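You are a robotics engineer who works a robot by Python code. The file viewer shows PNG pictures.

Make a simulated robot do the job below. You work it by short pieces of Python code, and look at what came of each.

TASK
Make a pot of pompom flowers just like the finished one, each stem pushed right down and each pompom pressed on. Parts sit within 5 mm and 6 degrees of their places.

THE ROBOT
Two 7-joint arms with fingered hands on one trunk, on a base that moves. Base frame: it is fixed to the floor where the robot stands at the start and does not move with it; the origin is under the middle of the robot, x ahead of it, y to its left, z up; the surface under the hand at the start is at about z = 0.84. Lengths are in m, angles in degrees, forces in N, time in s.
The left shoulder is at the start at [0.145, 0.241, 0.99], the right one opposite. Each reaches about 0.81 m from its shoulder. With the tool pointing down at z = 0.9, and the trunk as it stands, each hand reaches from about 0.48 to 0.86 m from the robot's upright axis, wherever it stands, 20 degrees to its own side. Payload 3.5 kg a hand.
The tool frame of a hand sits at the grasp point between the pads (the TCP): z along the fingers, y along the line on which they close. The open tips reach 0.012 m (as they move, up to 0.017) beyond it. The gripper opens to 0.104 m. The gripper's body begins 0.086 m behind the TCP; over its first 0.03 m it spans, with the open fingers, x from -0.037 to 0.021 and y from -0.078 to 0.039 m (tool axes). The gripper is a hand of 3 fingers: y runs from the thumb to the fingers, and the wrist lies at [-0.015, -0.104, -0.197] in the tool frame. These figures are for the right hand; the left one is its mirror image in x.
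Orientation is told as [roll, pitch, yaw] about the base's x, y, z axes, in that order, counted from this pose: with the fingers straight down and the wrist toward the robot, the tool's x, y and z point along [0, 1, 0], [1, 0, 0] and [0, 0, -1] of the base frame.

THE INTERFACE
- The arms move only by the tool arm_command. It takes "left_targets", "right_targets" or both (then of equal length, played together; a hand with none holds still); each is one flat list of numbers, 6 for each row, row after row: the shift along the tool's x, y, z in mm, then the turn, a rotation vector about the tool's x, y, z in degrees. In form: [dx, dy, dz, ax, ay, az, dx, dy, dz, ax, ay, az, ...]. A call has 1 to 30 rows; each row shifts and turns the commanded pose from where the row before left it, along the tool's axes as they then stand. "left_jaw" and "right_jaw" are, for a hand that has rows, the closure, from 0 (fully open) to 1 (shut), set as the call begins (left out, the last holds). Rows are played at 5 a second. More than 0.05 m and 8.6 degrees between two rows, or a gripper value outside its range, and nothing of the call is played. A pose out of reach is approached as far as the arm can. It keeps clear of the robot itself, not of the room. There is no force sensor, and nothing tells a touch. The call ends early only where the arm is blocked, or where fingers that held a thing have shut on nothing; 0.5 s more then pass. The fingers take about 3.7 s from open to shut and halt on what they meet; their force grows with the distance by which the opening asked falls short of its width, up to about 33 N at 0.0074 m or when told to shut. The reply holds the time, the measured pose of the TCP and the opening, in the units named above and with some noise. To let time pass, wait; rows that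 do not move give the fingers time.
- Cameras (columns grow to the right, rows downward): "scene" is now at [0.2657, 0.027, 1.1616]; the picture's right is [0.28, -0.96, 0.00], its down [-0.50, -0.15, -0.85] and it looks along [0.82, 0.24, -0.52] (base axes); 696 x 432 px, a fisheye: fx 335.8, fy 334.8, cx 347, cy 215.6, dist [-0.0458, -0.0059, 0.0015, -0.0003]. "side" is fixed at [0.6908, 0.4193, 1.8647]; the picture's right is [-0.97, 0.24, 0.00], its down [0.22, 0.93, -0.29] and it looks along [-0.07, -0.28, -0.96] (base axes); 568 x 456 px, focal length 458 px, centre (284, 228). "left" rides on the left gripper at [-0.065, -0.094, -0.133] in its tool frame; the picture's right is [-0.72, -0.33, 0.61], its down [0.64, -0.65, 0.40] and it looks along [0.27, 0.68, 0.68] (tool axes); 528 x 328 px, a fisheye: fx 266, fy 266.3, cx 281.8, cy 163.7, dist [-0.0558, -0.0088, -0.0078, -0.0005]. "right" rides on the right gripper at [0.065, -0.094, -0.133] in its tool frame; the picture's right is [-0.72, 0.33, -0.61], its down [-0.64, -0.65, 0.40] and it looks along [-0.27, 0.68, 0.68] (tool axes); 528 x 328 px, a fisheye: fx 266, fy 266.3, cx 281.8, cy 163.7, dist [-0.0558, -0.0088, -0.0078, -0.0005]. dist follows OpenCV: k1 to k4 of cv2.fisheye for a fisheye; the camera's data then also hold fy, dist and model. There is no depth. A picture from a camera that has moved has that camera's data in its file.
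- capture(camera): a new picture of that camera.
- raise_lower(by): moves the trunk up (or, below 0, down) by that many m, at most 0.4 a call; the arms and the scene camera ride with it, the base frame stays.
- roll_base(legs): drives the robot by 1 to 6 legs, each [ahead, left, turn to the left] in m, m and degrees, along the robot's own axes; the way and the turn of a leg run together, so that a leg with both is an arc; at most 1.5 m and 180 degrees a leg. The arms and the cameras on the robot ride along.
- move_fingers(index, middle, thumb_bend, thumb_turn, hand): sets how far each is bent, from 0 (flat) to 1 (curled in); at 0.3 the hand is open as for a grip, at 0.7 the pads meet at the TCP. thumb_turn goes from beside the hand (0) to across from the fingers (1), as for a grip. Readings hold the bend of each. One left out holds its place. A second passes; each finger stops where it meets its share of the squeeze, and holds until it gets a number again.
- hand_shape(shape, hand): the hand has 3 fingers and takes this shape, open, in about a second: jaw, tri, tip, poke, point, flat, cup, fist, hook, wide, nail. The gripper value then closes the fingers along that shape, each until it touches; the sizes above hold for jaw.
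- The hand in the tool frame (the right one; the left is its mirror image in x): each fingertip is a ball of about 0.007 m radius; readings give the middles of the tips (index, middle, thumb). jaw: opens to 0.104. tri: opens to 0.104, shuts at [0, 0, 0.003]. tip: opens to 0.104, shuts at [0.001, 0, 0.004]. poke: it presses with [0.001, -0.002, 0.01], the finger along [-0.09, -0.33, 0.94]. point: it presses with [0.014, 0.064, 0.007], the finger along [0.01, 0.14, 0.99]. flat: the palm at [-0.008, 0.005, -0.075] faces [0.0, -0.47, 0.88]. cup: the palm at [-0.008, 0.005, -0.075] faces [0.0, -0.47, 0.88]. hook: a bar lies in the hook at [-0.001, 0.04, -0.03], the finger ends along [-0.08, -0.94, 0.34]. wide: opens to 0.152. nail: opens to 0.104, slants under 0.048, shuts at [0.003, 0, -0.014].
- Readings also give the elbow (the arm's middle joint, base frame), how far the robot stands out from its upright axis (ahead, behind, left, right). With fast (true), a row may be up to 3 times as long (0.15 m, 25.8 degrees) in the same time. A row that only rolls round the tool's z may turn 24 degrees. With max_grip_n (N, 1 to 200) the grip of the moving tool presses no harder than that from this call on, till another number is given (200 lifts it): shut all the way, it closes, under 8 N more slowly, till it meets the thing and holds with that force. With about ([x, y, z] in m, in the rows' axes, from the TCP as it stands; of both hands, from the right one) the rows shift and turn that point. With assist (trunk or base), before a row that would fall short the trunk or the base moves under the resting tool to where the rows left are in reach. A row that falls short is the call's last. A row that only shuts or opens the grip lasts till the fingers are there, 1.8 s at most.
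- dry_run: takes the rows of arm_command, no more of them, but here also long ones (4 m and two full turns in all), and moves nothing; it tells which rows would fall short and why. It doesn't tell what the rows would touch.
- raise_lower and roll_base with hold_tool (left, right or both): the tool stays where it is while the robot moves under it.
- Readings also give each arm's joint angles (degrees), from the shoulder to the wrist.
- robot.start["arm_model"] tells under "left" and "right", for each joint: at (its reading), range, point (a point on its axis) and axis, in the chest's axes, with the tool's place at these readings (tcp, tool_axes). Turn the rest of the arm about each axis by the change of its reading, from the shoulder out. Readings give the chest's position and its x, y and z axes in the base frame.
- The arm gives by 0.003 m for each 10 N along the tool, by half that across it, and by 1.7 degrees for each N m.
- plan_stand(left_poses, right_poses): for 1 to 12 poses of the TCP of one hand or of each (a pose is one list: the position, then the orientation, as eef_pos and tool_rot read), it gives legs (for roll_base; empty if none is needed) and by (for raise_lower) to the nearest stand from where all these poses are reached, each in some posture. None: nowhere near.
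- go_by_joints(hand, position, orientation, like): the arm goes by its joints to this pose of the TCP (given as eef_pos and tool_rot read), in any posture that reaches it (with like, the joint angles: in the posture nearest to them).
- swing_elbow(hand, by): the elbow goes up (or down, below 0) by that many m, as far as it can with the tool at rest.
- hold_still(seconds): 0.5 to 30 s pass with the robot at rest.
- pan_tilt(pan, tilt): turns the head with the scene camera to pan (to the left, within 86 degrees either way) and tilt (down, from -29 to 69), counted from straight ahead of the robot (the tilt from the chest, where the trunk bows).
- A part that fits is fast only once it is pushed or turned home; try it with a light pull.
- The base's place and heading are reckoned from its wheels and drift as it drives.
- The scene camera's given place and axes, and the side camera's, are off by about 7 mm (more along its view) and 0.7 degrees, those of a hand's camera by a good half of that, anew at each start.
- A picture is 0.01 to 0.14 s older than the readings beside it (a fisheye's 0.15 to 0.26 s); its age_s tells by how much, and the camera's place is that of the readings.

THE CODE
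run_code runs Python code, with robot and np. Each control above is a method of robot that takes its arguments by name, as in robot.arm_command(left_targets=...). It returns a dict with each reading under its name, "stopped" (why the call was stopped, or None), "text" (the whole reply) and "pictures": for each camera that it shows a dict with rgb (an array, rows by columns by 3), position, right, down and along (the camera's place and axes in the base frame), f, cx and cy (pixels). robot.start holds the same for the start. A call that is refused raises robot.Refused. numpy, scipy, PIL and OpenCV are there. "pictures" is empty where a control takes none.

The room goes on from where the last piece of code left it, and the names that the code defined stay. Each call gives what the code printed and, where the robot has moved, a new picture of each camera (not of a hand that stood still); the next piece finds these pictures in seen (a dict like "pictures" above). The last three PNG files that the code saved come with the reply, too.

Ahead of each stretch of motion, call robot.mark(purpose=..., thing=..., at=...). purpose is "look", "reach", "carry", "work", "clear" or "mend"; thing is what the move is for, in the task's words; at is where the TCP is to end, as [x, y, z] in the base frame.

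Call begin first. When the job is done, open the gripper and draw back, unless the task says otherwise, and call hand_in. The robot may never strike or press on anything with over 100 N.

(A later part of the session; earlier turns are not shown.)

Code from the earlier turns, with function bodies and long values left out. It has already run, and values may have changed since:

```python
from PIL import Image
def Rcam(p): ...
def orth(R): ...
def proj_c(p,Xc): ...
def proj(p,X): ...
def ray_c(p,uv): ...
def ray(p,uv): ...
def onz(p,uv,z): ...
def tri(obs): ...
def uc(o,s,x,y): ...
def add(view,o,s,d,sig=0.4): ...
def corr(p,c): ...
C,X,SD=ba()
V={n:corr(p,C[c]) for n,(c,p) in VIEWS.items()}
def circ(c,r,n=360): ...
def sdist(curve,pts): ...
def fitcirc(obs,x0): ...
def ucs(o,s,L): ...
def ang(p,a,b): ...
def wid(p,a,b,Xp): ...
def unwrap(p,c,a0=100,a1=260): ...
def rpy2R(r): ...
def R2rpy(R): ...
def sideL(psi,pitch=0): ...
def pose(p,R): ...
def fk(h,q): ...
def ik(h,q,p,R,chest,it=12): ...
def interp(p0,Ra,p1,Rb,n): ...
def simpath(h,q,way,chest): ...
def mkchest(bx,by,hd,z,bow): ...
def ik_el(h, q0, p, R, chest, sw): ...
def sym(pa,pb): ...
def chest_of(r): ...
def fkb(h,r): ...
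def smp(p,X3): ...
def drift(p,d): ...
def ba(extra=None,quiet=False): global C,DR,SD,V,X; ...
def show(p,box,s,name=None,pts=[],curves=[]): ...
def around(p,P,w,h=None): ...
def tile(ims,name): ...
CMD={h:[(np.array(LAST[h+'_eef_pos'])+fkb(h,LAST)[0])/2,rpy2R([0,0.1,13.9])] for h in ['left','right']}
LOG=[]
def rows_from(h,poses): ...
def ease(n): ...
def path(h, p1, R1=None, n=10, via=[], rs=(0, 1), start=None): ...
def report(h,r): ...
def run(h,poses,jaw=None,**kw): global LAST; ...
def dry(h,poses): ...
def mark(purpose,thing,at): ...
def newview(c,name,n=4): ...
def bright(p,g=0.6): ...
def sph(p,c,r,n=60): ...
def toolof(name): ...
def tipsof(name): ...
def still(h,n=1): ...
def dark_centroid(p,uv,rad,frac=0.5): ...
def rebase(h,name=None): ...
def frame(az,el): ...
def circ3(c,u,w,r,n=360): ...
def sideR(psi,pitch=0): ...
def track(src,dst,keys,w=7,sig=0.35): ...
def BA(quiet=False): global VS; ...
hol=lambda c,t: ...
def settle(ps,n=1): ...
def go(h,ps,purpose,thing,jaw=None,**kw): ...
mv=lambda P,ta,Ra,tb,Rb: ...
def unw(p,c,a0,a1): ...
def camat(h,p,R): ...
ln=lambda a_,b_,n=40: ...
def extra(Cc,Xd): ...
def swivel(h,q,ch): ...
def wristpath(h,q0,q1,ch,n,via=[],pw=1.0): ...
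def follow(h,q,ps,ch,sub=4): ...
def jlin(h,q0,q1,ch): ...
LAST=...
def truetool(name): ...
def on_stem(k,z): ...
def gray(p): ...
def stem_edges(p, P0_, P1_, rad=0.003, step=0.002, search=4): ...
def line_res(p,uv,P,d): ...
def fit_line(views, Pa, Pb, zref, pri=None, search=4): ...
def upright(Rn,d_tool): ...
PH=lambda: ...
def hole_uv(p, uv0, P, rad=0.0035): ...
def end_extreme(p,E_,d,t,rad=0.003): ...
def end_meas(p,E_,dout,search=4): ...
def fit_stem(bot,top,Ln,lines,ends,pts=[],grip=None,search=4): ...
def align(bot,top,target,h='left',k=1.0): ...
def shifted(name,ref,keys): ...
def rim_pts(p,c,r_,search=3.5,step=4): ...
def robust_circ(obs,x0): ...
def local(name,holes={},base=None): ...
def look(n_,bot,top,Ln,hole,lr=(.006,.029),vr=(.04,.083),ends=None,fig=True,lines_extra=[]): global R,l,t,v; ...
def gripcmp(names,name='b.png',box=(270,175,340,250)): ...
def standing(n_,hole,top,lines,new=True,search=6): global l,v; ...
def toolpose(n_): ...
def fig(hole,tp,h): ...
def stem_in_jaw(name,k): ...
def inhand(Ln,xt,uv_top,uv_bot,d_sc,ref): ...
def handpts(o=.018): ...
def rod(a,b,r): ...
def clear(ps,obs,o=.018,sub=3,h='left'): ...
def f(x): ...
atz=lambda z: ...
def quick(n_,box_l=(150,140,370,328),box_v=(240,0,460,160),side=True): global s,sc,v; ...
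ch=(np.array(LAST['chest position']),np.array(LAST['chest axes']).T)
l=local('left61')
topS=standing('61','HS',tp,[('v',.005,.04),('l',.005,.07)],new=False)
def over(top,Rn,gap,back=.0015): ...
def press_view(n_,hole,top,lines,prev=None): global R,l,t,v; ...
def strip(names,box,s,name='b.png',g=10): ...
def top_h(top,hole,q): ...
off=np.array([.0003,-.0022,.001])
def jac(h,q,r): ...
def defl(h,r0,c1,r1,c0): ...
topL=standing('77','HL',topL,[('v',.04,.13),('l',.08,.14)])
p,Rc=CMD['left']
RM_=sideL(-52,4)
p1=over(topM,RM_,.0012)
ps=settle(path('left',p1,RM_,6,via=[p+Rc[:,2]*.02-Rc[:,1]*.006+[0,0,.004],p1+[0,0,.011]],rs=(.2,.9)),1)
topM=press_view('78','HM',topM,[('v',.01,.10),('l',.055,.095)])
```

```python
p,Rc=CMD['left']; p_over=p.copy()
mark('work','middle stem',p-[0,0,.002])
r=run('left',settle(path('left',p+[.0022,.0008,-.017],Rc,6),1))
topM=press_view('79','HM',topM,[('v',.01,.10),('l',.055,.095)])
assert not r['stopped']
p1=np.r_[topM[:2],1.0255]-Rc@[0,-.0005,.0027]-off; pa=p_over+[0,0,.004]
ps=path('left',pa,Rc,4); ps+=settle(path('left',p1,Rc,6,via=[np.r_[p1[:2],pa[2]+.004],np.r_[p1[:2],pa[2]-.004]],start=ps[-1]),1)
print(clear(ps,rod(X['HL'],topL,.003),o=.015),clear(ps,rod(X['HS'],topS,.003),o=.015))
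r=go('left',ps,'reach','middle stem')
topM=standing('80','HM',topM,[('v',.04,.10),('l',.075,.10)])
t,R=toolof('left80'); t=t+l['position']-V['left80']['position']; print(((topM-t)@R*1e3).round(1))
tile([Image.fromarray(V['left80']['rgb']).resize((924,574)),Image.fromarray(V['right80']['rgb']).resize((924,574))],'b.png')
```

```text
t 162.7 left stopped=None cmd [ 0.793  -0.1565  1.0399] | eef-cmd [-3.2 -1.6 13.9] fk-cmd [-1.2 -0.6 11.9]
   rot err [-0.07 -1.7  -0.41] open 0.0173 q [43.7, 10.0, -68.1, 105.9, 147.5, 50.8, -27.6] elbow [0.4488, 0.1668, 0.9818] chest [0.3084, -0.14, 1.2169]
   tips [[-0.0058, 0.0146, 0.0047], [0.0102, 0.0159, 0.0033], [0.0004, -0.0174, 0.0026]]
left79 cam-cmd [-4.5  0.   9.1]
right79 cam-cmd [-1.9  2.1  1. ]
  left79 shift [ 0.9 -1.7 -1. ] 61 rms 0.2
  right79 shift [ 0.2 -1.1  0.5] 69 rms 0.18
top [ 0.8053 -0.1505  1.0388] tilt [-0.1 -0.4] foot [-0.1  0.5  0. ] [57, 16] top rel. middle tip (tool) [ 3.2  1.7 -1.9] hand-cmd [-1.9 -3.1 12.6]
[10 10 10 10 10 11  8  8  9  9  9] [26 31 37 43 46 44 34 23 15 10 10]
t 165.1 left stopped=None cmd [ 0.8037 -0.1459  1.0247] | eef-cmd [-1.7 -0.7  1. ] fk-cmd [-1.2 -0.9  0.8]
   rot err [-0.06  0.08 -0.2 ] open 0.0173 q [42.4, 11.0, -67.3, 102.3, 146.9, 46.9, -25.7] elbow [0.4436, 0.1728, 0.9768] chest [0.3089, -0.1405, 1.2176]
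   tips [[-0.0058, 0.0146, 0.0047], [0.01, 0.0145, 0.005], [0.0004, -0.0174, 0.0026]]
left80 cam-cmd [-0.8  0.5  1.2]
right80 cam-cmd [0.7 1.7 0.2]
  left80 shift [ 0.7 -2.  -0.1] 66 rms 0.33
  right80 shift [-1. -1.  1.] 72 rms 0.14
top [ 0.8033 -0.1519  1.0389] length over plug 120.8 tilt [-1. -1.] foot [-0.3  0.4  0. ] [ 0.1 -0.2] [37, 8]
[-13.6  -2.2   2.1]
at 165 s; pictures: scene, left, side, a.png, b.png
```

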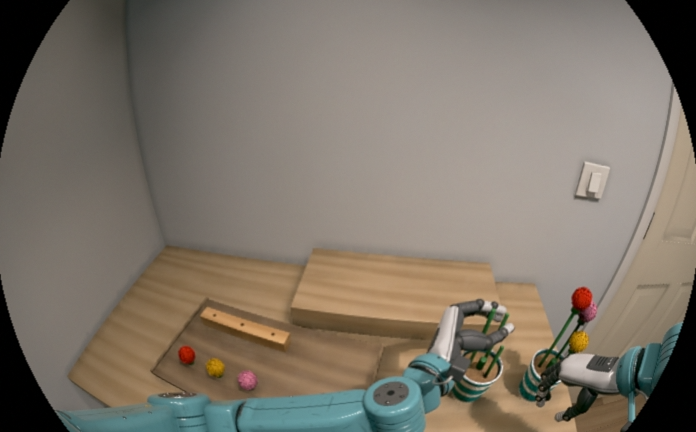

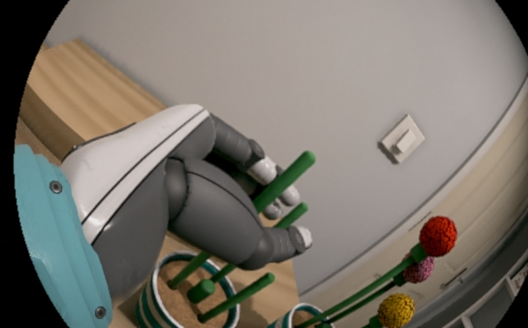

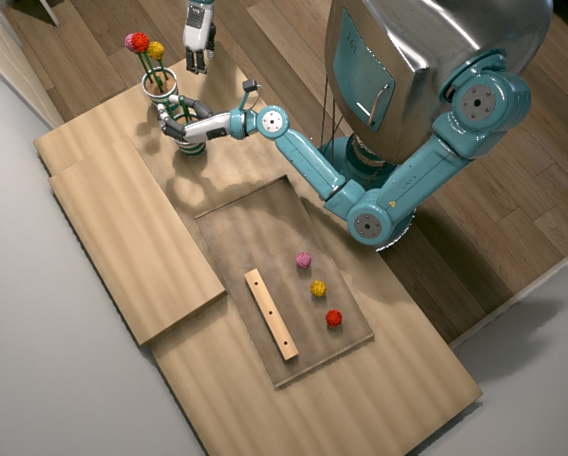

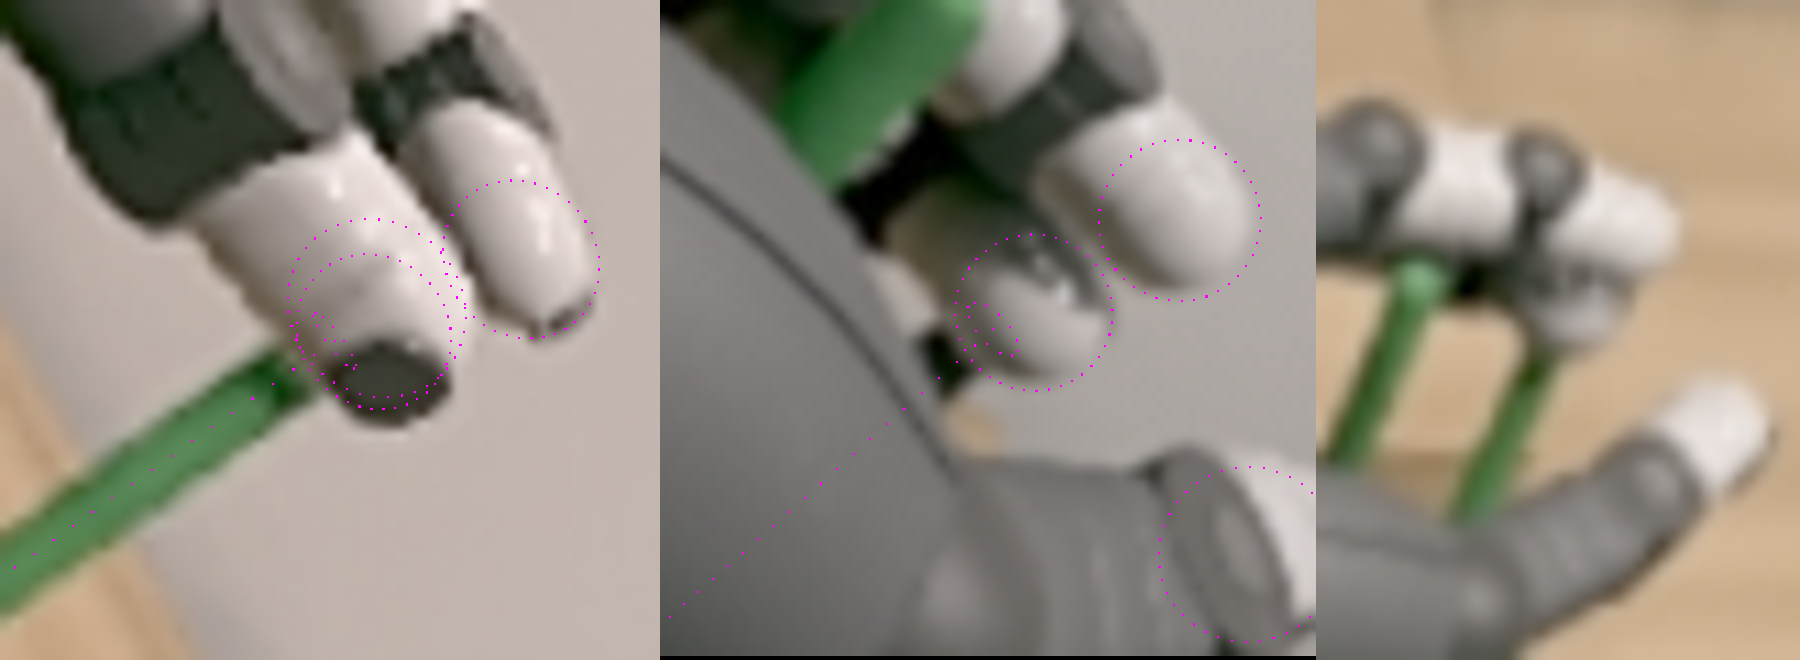

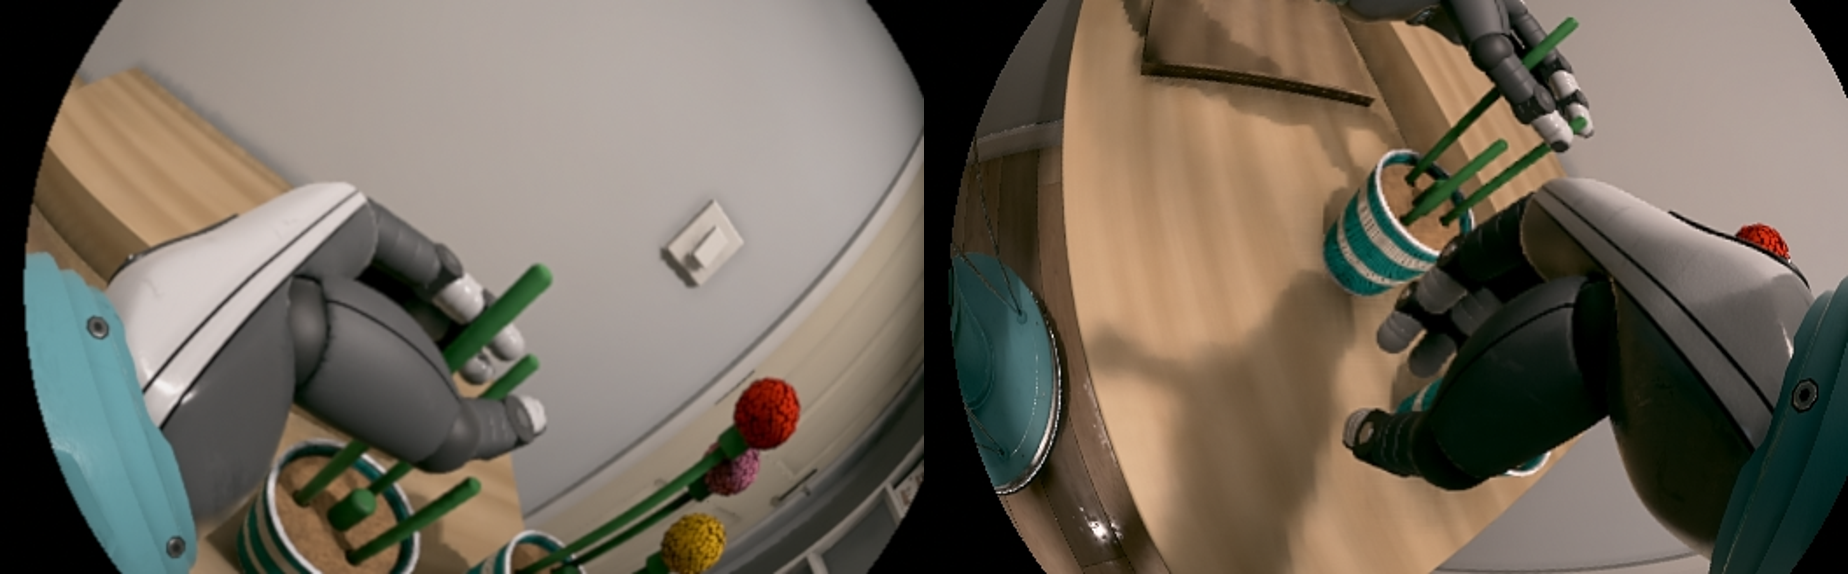

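```python
r=go('left',still('left',2),'work','middle stem',jaw=1.0,max_grip_n=4)
newview('left','left81'); newview('right','right81')
p,Rc=CMD['left']
r=go('left',settle(path('left',p+[0,0,.0045],Rc,3),1),'work','middle stem')
newview('left','left82'); newview('right','right82')
strip(['right80','right81','right82'],(222,75,322,175),6,'a.png'); gripcmp(['left80','left81','left82'],'b.png'); strip(['right80','right81','right82'],(335,50,385,100),12,'c.png')
```

```text
t 166.3 left stopped=None cmd [ 0.8037 -0.1459  1.0247] | eef-cmd [-1.6 -0.8  0.9] fk-cmd [-1.1 -0.5  0.6]
   rot err [-0.06  0.08 -0.2 ] open 0.0019 q [42.4, 11.0, -67.3, 102.3, 146.9, 47.0, -25.7] elbow [0.4459, 0.1699, 0.9753] chest [0.3089, -0.1405, 1.2176]
   tips [[-0.0074, 0.0055, 0.0049], [0.0108, 0.0081, 0.0034], [0.0007, -0.0124, 0.0033]]
left81 cam-cmd [-0.7  0.4  1.1]
right81 cam-cmd [0.7 1.7 0.1]
t 167.2 left stopped=None cmd [ 0.8037 -0.1459  1.0292] | eef-cmd [-0.4  0.2  1.6] fk-cmd [-0.2 -0.2  0.3]
   rot err [-0.12  0.16 -0.2 ] open 0.0019 q [42.9, 11.0, -67.2, 102.7, 147.8, 47.5, -26.2] elbow [0.4421, 0.1737, 0.9787] chest [0.3089, -0.1405, 1.2176]
   tips [[-0.0074, 0.0055, 0.0049], [0.0108, 0.0081, 0.0034], [0.0007, -0.0124, 0.0033]]
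left82 cam-cmd [-1.1 -0.3  0.6]
right82 cam-cmd [0.7 1.7 0.1]
at 167 s; pictures: scene, left, side, a.png, b.png, c.png
```

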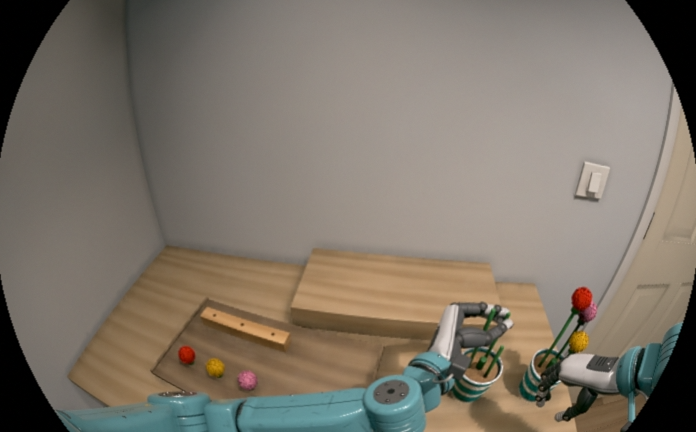

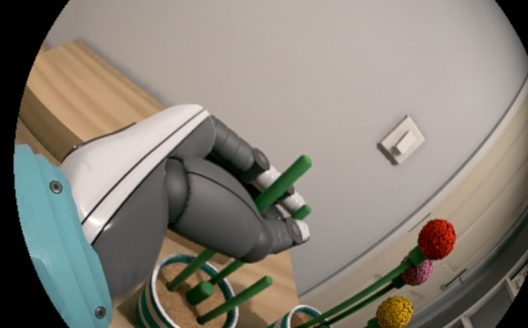

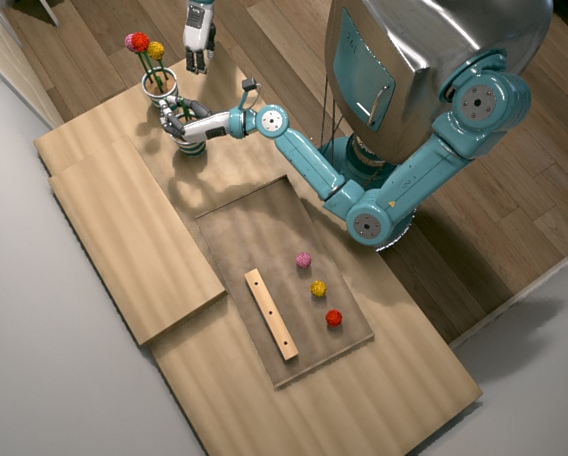

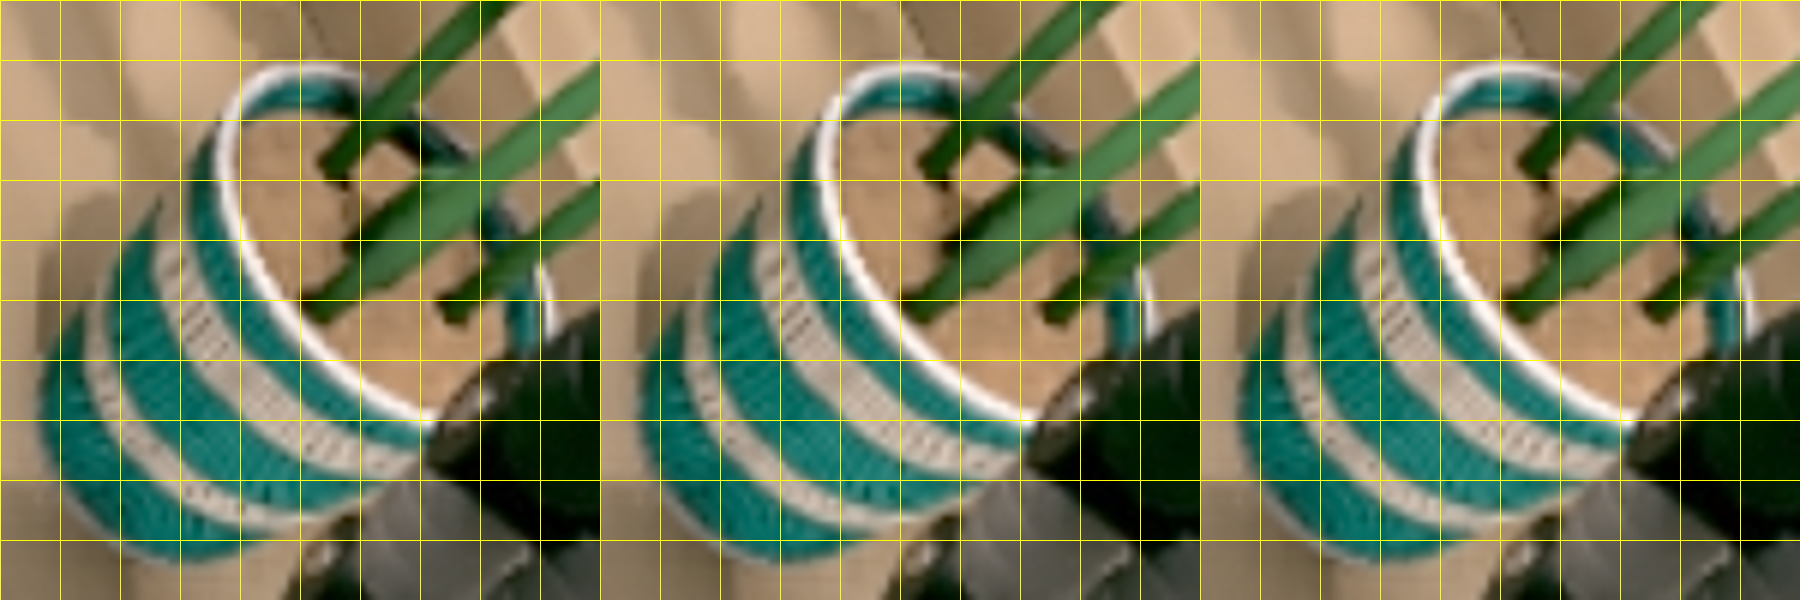

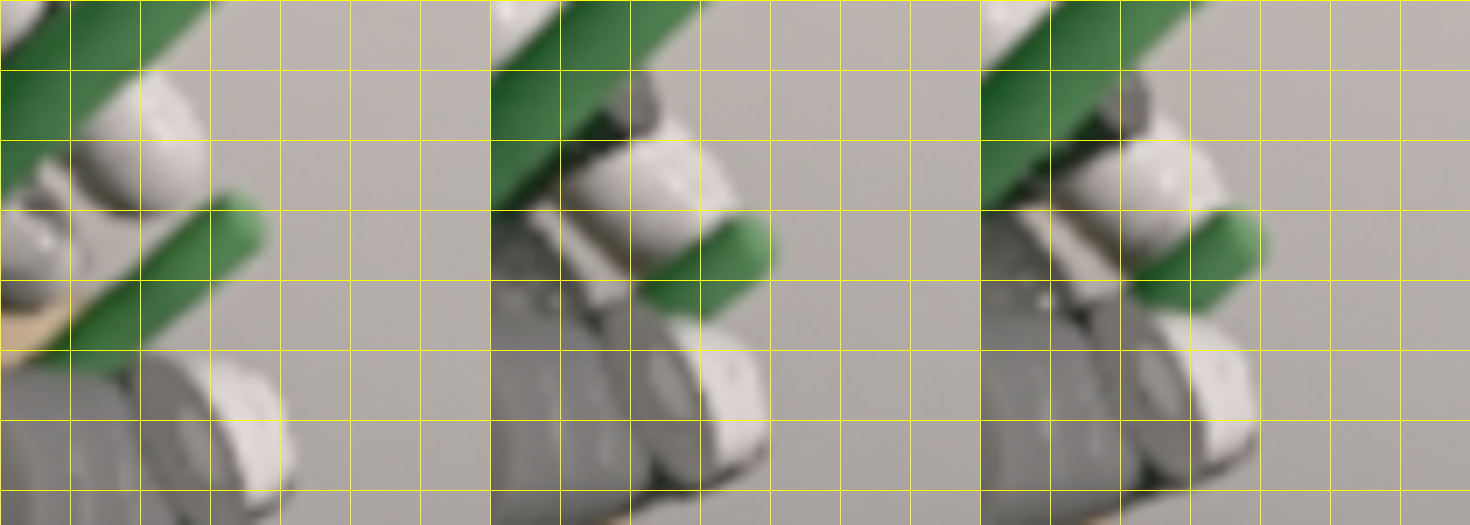

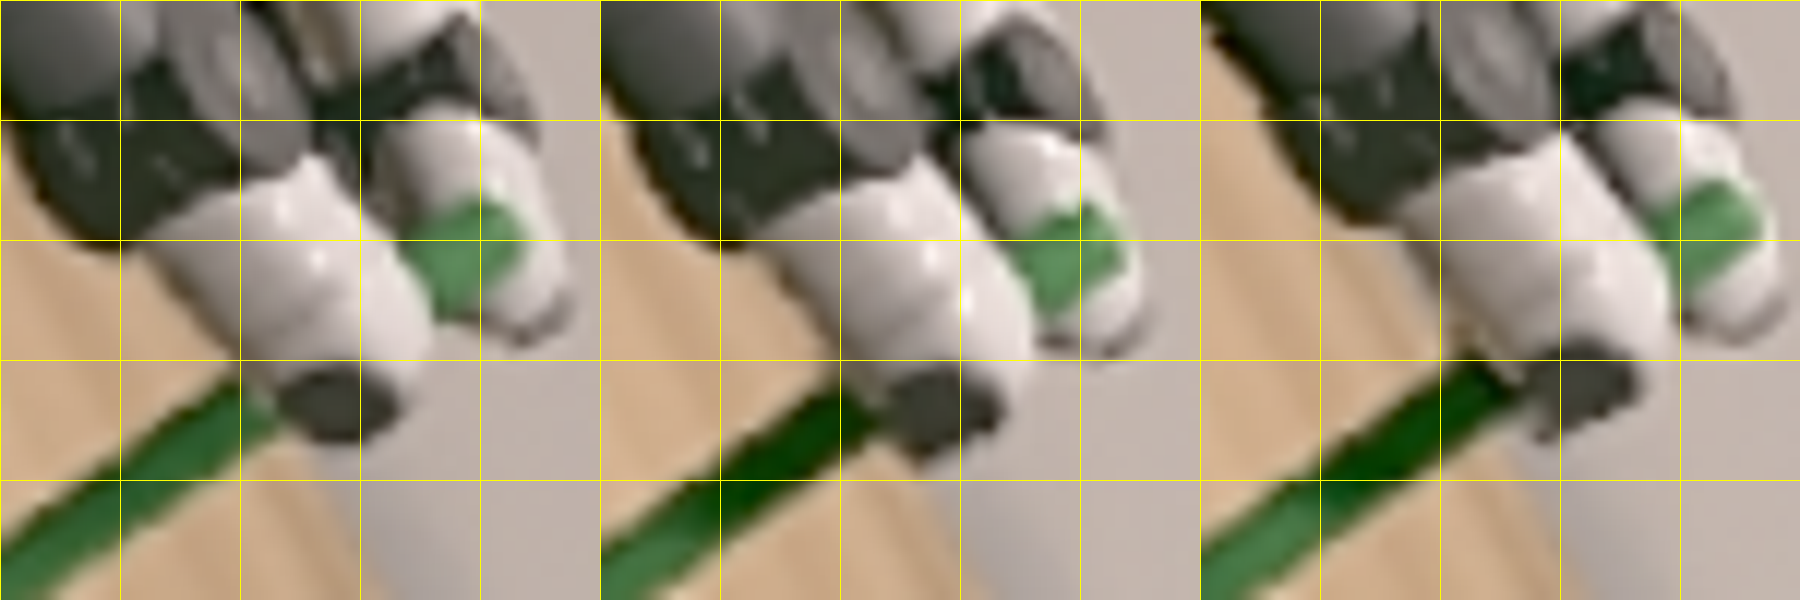

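```python
p,Rc=CMD['left']
r=go('left',settle(path('left',p+[.0008,.0015,-.003],Rc,2),1),'work','middle stem')
r=go('left',still('left',1),'clear','middle stem',jaw=0.8)
topM=standing('83','HM',topM,[('v',.04,.10),('l',.075,.10)])
topL=standing('83','HL',topL,[('v',.005,.03),('v',.08,.13),('l',.005,.03),('l',.11,.14)],new=False)
topS=standing('83','HS',topS,[('v',.005,.04),('l',.005,.07)],new=False)
s=newview('side','side83'); sc=newview('scene','scene83')
tile([show(s,around(s,X['yel'],50),7,curves=[sph(s,X[k],.0173,40) for k in ['pink','yel','red']]),show(sc,around(sc,X['yel'],55,35),10,curves=[sph(sc,X[k],.0173,40) for k in ['pink','yel','red']])],'a.png')
show(bright(V['left83'],.7),(360,200,480,328),8,'b.png')
```

```text
t 167.9 left stopped=None cmd [ 0.8045 -0.1444  1.0262] | eef-cmd [-1.  -0.8  0.4] fk-cmd [-0.7  0.3  0.2]
   rot err [-0.06  0.08 -0.2 ] open 0.0019 q [42.6, 11.3, -67.1, 102.4, 147.3, 46.8, -25.8] elbow [0.4459, 0.1729, 0.9773] chest [0.3089, -0.1405, 1.2176]
   tips [[-0.0074, 0.0055, 0.0049], [0.0108, 0.0081, 0.0034], [0.0007, -0.0124, 0.0033]]
t 169.3 left stopped=None cmd [ 0.8045 -0.1444  1.0262] | eef-cmd [-0.9 -0.7  0.3] fk-cmd [-0.6  0.3  0.3]
   rot err [-0.06  0.08 -0.2 ] open 0.0197 q [42.6, 11.3, -67.1, 102.4, 147.3, 46.8, -25.8] elbow [0.4459, 0.1729, 0.9773] chest [0.3089, -0.1405, 1.2176]
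   tips [[-0.0059, 0.0169, 0.0035], [0.011, 0.0178, 0.004], [-0.0001, -0.0187, 0.0023]]
left83 cam-cmd [-1.1  0.6  1.1]
right83 cam-cmd [0.7 1.7 0.1]
  left83 shift [ 0.9 -1.7 -1. ] 60 rms 0.29
  right83 shift [-1.  -0.9  0.8] 71 rms 0.13
top [ 0.8051 -0.1503  1.0392] length over plug 121.1 tilt [-0.1 -0.3] foot [-0.3  0.5  0. ] [-0.6  1.4] [37, 9]
  left83 shift [ 0.9 -1.7 -1. ] 60 rms 0.29
  right83 shift [-1.  -0.9  0.8] 71 rms 0.13
top [ 0.7655 -0.1263  1.0727] length over plug 155.1 tilt [-4.9 -0.9] foot [-0.5  0.6  0. ] [ 0.5 -3. ] [11, 33, 0, 18]
  left83 shift [ 0.9 -1.7 -1. ] 60 rms 0.29
  right83 shift [-1.  -0.9  0.8] 71 rms 0.13
top [ 0.7701 -0.161   1.0039] length over plug 85.8 tilt [-0.  -0.3] foot [-0.2 -0.5  0. ] [-0.2  0.3] [21, 33]
at 169 s; pictures: scene, left, side, a.png, b.png
```

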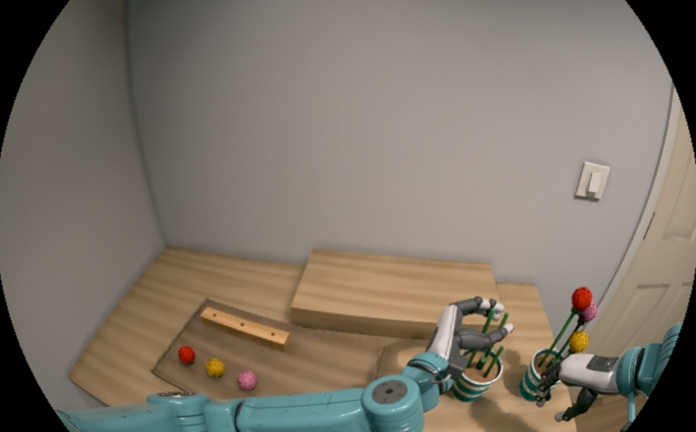

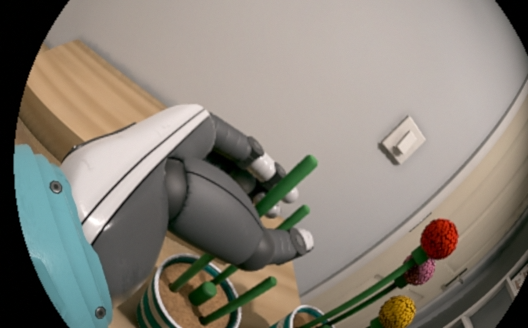

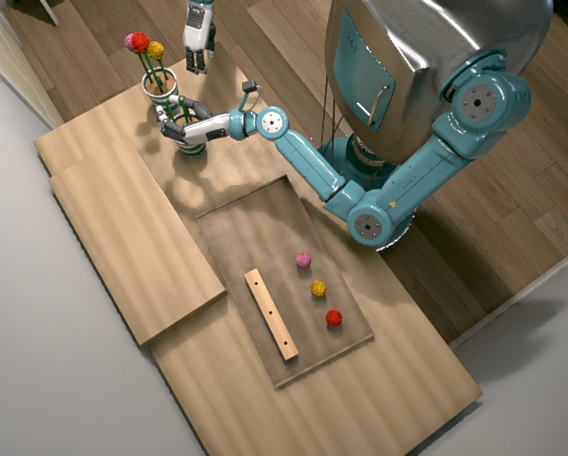

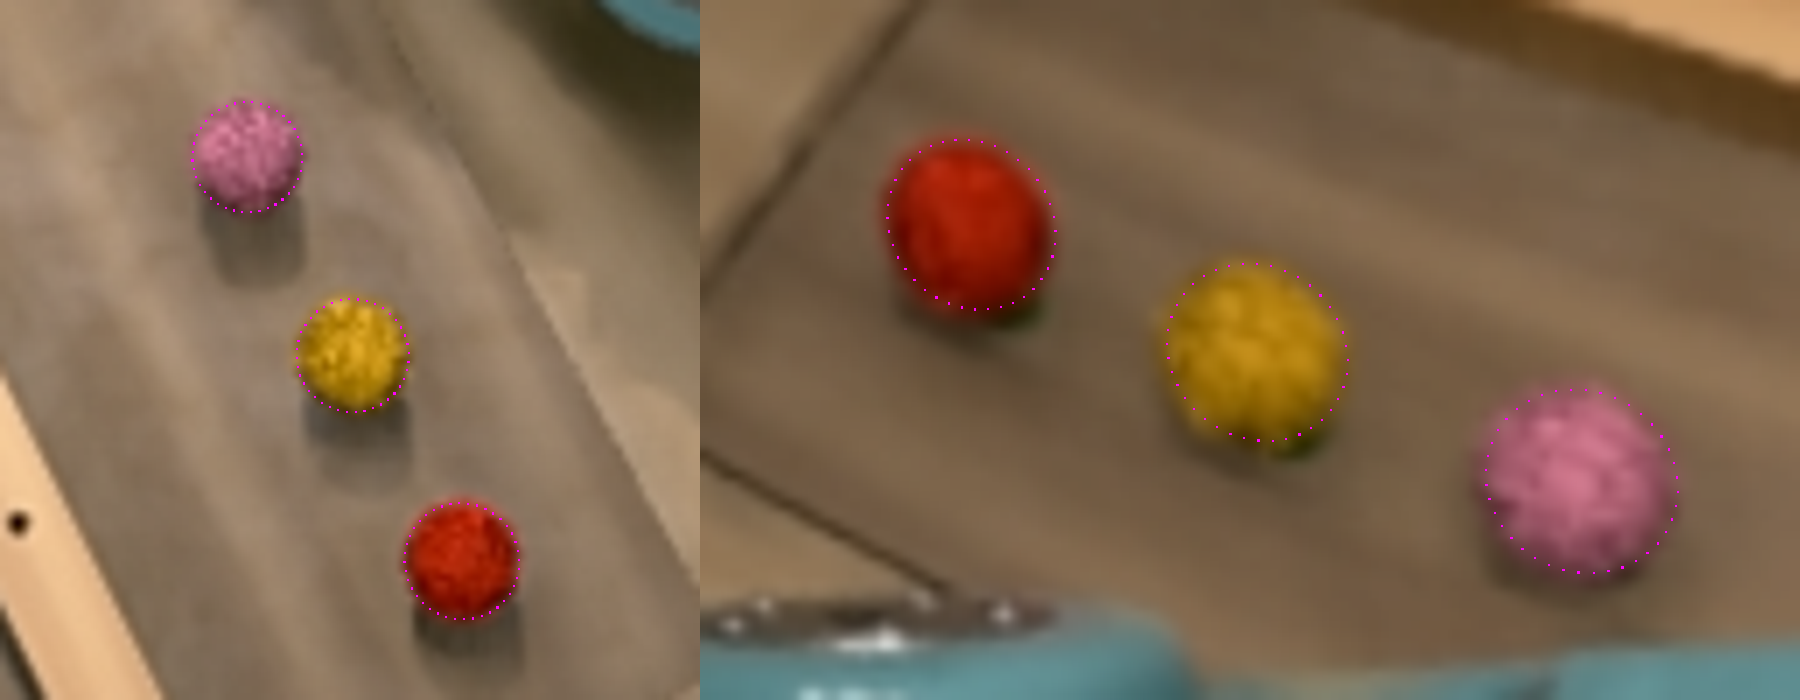

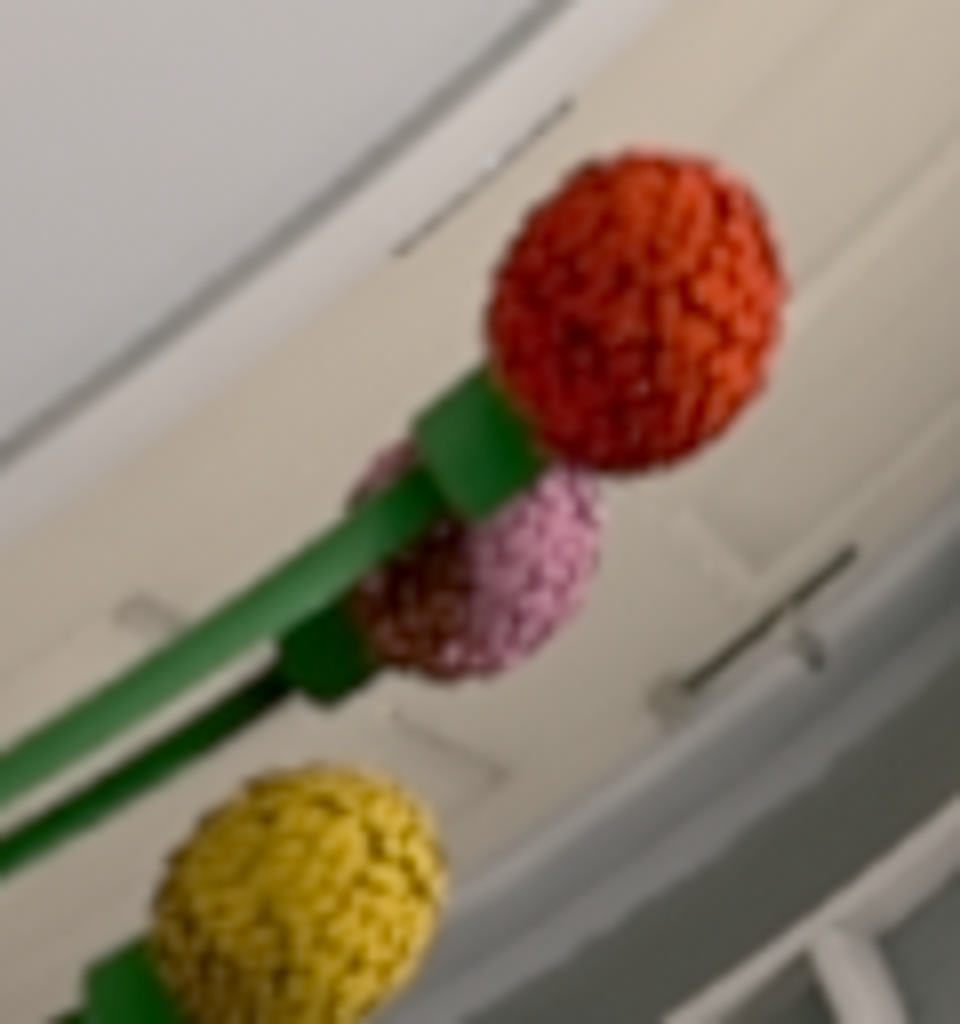

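```python
GB=np.array([.0025,0.0,.0030])
q=np.array(LAST['left_joint angles']); p,Rc=CMD['left']
pu=np.array([.77,-.05,1.125]); Ru=sideL(-52,4)
psu=path('left',pu,Ru,10,via=[p+[0,0,.085],p+[0,0,.115]])
print(clear(psu,np.r_[rod(X['HL'],topL,.003),rod(X['HM'],topM,.003)],o=.018),clear(psu,rod(X['HS'],topS,.003),o=.035))
F=follow('left',q,psu,ch); print(F[::3].round(0)); q0=F[-1,:7]; dry('left',psu)
for psi in (-80,-95,-110):
    for sw in (-60,-40,-20,0):
        R1=sideL(psi,90); q1,e,pts,mg=ik_el('left',np.array([-18,40,20,125,30,-72,0.]),X['yel']+[0,0,.06],R1,ch,sw)
        print(psi,sw,q1.round(0),'%.3f'%e,'elbow',pts[3].round(2),'wrist',pts[5].round(2),'margin %.0f'%mg,end=' '); P=jlin('left',q0,q1,ch)
        if (psi,sw)==(-95,-20): PP=P
print(PP.round(3))
```

```text
[ 4  4  2  3 18 34 45 53 61 68] [ 13  23  39  60  84 105 118 126 133 138]
[[ 43.  11. -67. 103. 148.  48. -27.   0.  44.  17.  98.]
 [ 49.  12. -66. 110. 158.  55. -33.   0.  47.  18. 100.]
 [ 55.  23. -65. 121. 164.  59. -32.  20.  47.  24. 103.]
 [ 69.  35. -80. 126. 164.  59. -13.  13.  46.  30. 110.]]
left hand would fall short: row 6, 7 (row 6: joint 5 at its end (1 is at the shoulder); short by 0.011 m and 0.0 degrees; another posture of the arm reaches the last pose; with assist the robot looks for a place from which the rows are in reach)
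left fingertips at the last pose, as now bent (base frame): [[0.786, -0.044, 1.131], [0.786, -0.043, 1.114], [0.757, -0.064, 1.125]]
-80 -60 [  6.  29.  15. 134.  35. -97.   7.] 0.000 elbow [0.26 0.25 0.96] wrist [0.47 0.27 1.13] margin 10 dev 0.186
-80 -40 [  1.  47.   9. 134.  42. -85.  22.] 0.000 elbow [0.22 0.31 1.01] wrist [0.47 0.27 1.13] margin 10 dev 0.148
-80 -20 [ -2.  64.   3. 134.  45. -72.  36.] 0.000 elbow [0.21 0.36 1.08] wrist [0.47 0.27 1.13] margin 10 dev 0.114
-80 0 [  2.  82. -11. 134.  45. -58.  51.] 0.000 elbow [0.22 0.39 1.17] wrist [0.47 0.27 1.13] margin 10 dev 0.087
-95 -60 [  7.  30.  19. 130.  47. -96.  -8.] 0.000 elbow [0.26 0.26 0.96] wrist [0.48 0.3  1.13] margin 14 dev 0.174
-95 -40 [  1.  47.  13. 130.  54. -81.   4.] 0.000 elbow [0.22 0.32 1.01] wrist [0.48 0.3  1.13] margin 14 dev 0.134
-95 -20 [ -5.  64.   7. 130.  58. -66.  15.] 0.000 elbow [0.21 0.36 1.09] wrist [0.48 0.3  1.13] margin 14 dev 0.1
-95 0 [-10.  82.   3. 130.  59. -50.  27.] 0.000 elbow [0.21 0.39 1.17] wrist [0.48 0.3  1.13] margin 14 dev 0.079
-110 -60 [  9.  32.  20. 124.  57. -97. -22.] 0.000 elbow [0.27 0.27 0.97] wrist [0.48 0.32 1.13] margin 18 dev 0.161
-110 -40 [  3.  48.  13. 124.  65. -81. -13.] 0.000 elbow [0.23 0.32 1.02] wrist [0.48 0.32 1.13] margin 20 dev 0.119
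-110 -20 [ -3.  65.   8. 124.  72. -64.  -6.] 0.000 elbow [0.21 0.37 1.09] wrist [0.48 0.32 1.13] margin 20 dev 0.085
-110 0 [ -7.  82.   1. 124.  76. -47.  -0.] 0.000 elbow [0.22 0.39 1.17] wrist [0.48 0.32 1.13] margin 20 dev 0.069
[[ 0.77  -0.049  1.131  0.461  0.3    1.097]
 [ 0.758 -0.041  1.173  0.437  0.308  1.077]
 [ 0.739 -0.028  1.199  0.41   0.316  1.06 ]
 [ 0.716 -0.016  1.206  0.382  0.323  1.048]
 [ 0.694 -0.005  1.193  0.353  0.33   1.041]
 [ 0.677  0.007  1.16   0.324  0.336  1.038]
 [ 0.664  0.029  1.112  0.295  0.342  1.04 ]
 [ 0.652  0.065  1.056  0.269  0.348  1.046]
 [ 0.636  0.12   1.001  0.245  0.353  1.056]
 [ 0.612  0.191  0.957  0.224  0.358  1.069]
 [ 0.578  0.274  0.934  0.207  0.363  1.085]]
at 169 s; pictures: scene, side
```

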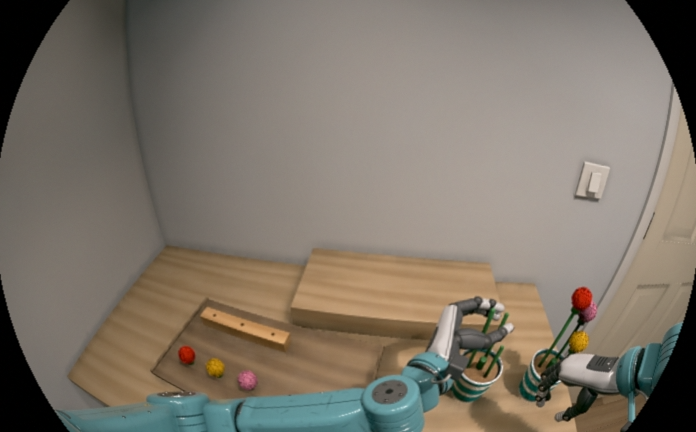

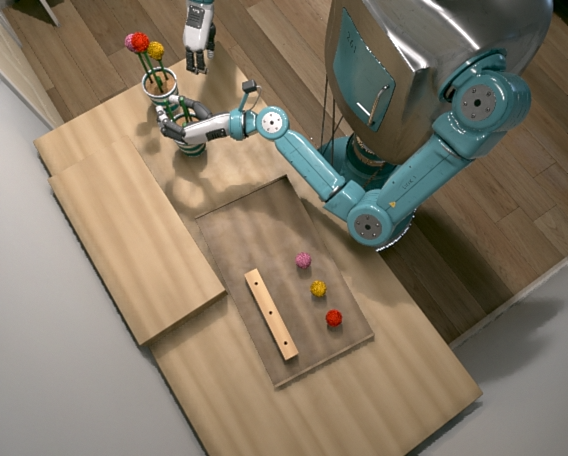

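```python
pu=np.array([.775,-.055,1.118]); Ru=sideL(-46,-3)
psu=path('left',pu,Ru,9,via=[p+[0,0,.085],p+[0,0,.11]],rs=(.1,.7))
print(clear(psu,np.r_[rod(X['HL'],topL,.003),rod(X['HM'],topM,.003)],o=.025))
F=follow('left',q,psu,ch); print(F[::2].round(0)); q0=F[-1,:7]; dry('left',psu)
RY=sideL(-90,90); preY=X['yel']-RY@GB+[0,0,.05]
q1,e,pts,mg=ik_el('left',np.array([-4,64,6,131,54,-68,22.]),preY,RY,ch,-22); print(q1.round(0)); print(jlin('left',q0,q1,ch).round(3))
for psi in (-130,-145):
    R1=sideL(psi,90); p1=np.array([.770,-.161,1.045])
    ps=path('left',p1,R1,24,via=[preY+[0,0,.08],[.64,-.05,1.10],[.72,-.19,1.10],p1+[0,0,.04]],start=(preY,RY))
    F=follow('left',q1,ps+[(np.array([.767,-.126,1.13]),R1),(np.array([.805,-.150,1.08]),R1)],ch); print(F[[2,5,8,11,14,17,20,23,24,25]].round(0))
```

```text
[ 5  4  3  5 22 34 41 48 55]
[[ 43.  11. -67. 103. 149.  48. -27.   0.  45.  17.  98.]
 [ 45.  10. -66. 107. 151.  53. -29.   0.  46.  17.  99.]
 [ 46.  11. -63. 113. 151.  58. -30.   0.  46.  17.  99.]
 [ 44.  18. -60. 120. 152.  57. -29.   0.  44.  21.  99.]
 [ 42.  23. -59. 123. 153.  56. -28.   0.  42.  23.  99.]]
every row is in reach
left fingertips at the last pose, as now bent (base frame): [[0.79, -0.047, 1.125], [0.791, -0.047, 1.108], [0.764, -0.071, 1.119]]
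[ -4.  62.   6. 131.  52. -68.  21.]
dev 0.09
[[ 0.775 -0.055  1.118  0.422  0.232  0.991]
 [ 0.766 -0.024  1.152  0.396  0.247  0.985]
 [ 0.747 -0.002  1.173  0.371  0.262  0.983]
 [ 0.724  0.009  1.177  0.345  0.276  0.984]
 [ 0.701  0.014  1.161  0.32   0.29   0.988]
 [ 0.682  0.021  1.128  0.296  0.303  0.995]
 [ 0.666  0.038  1.08   0.273  0.315  1.006]
 [ 0.651  0.071  1.027  0.253  0.327  1.019]
 [ 0.632  0.124  0.977  0.234  0.338  1.035]
 [ 0.608  0.193  0.941  0.219  0.348  1.054]
 [ 0.578  0.271  0.927  0.207  0.357  1.073]]
[[   1.   64.    4.  134.   56.  -72.   23.    0.   22.   37.  108.]
 [  21.   61.   -9.  138.   58.  -82.   27.    0.   27.   37.  108.]
 [  43.   47.  -25.  140.   56.  -97.   33.    0.   36.   34.  106.]
 [  58.   30.  -38.  134.   53. -106.   37.    0.   46.   28.  106.]
 [  67.   14.  -47.  122.   50. -106.   36.    0.   52.   21.  108.]
 [  73.    2.  -51.  106.   48. -100.   31.    0.   55.   15.  111.]
 [  75.   -5.  -54.   89.   47.  -91.   22.    0.   56.   12.  112.]
 [  73.   -5.  -55.   85.   47.  -86.   17.    0.   55.   12.  111.]
 [  82.   -3.  -48.   86.   55.  -95.   16.    0.   57.   13.  116.]
 [  80.   -7.  -51.   74.   51.  -85.   10.    0.   56.   11.  115.]]
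[[   1.   65.    4.  134.   57.  -71.   22.    0.   22.   37.  109.]
 [  21.   62.   -9.  137.   60.  -81.   25.    0.   27.   37.  108.]
 [  43.   48.  -24.  138.   60.  -94.   28.    0.   36.   34.  106.]
 [  58.   31.  -37.  133.   58. -102.   29.    0.   45.   29.  106.]
 [  67.   16.  -45.  120.   56. -101.   26.    0.   51.   22.  109.]
 [  73.    4.  -50.  103.   55.  -95.   18.    0.   55.   16.  111.]
 [  76.   -4.  -52.   85.   56.  -88.    6.    0.   56.   12.  112.]
 [  74.   -5.  -53.   80.   57.  -83.   -1.    0.   56.   12.  112.]
 [  83.   -3.  -46.   80.   64.  -92.   -1.    0.   57.   13.  116.]
 [  81.   -8.  -50.   67.   61.  -83.   -8.    0.   57.   11.  115.]]
at 169 s; pictures: scene, side
```

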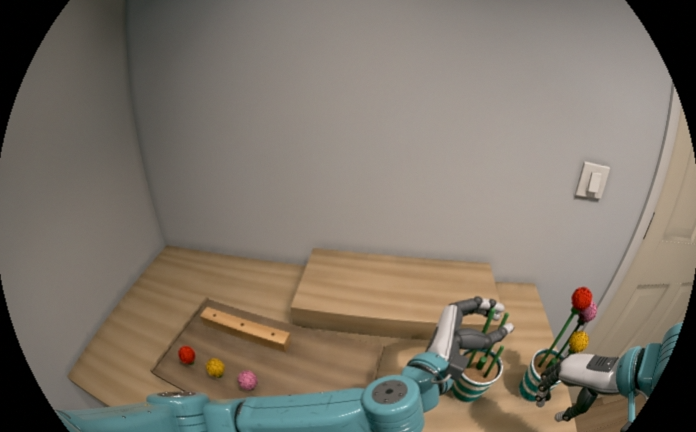

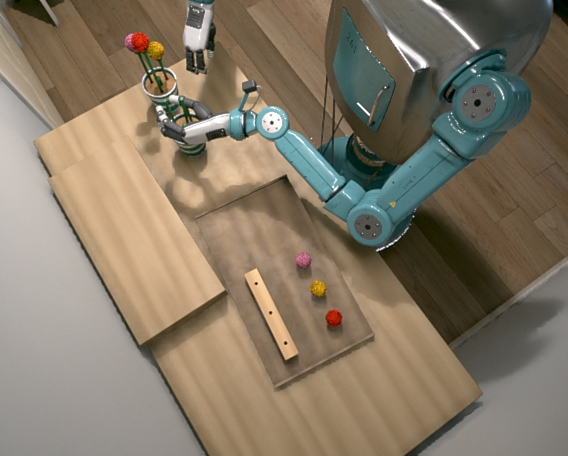

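```python
d_=-Rc[:,1]*.004-Rc[:,2]*.004
psu=path('left',pu,Ru,9,via=[p+d_+[0,0,.085],p+d_+[0,0,.115]],rs=(.25,.8))
print(clear(psu,np.r_[rod(X['HL'],topL,.003),rod(X['HM'],topM,.003)],o=.025))
r=go('left',psu,'clear','middle stem',jaw=0.5)
mark('reach','yellow pompom',preY)
r=robot.go_by_joints(hand='left',position=[float(x) for x in preY],orientation=[float(x) for x in R2rpy(RY)],like=[float(x) for x in q1])
LAST=r; CMD['left']=[preY.copy(),RY.copy()]; LOG.append(('left',CMD['left'],r)); report('left',r); print(r['text'][:400])
l=newview('left','left84'); s=newview('side','side84'); T=tipsof('left84')
tile([show(bright(l,.8),(150,60,450,328),3,curves=[sph(l,X[k],.0173,40) for k in ['pink','yel','red']]+[sph(l,c,.007,30) for c in T]),show(s,around(s,X['yel'],50),8)],'a.png')
```

```text
[ 5  5  5  8 25 37 43 49 56]
t 171.7 left stopped=None cmd [ 0.775 -0.055  1.118] | eef-cmd [ 1.  -1.2  1.2] fk-cmd [-0.2 -0.8  1.3]
   rot err [ 0.07 -0.21 -0.2 ] open 0.0497 q [43.3, 23.2, -59.7, 122.9, 153.0, 56.0, -27.2] elbow [0.4234, 0.232, 0.994] chest [0.3089, -0.1405, 1.2176]
   tips [[-0.0072, 0.0335, 0.0039], [0.0108, 0.0331, 0.0039], [0.0001, -0.0342, 0.003]]
t 174.9 left stopped=None cmd [0.5778 0.2713 0.9274] | eef-cmd [ 0.3 -0.4 -0.3] fk-cmd [ 0.   0.2 -0. ]
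   rot err [-0.1  0.2  0.2] open 0.0497 q [-4.4, 62.4, 5.8, 131.4, 52.1, -68.1, 21.8] elbow [0.207, 0.3593, 1.0755] chest [0.3091, -0.1404, 1.2172]
   tips [[-0.0072, 0.0335, 0.0039], [0.0108, 0.0331, 0.0039], [0.0001, -0.0342, 0.003]]
clock: 174.9
left_eef_pos: [0.5781, 0.2709, 0.9271]
left_tool_rot: [-0.1, 0.2, 0.2]
left_opening: 0.0497
left_shape: jaw
left_bend: [0.5, 0.5, 0.51, 1.0]
left_fingertips: [[-0.0072, 0.0335, 0.0039], [0.0108, 0.0331, 0.0039], [0.0001, -0.0342, 0.003]]
left_joint angles: [-4.4, 62.4, 5.8, 131.4, 52.1, -68.1, 21.8]
left_elbow: [0.207, 0.3593, 1.0755]
right_eef_pos: [0.708, -0.2757, 0.9698]
right_tool
left84 cam-cmd [-0.8  0.8  0.6]
at 175 s; pictures: scene, left, side, a.png
```

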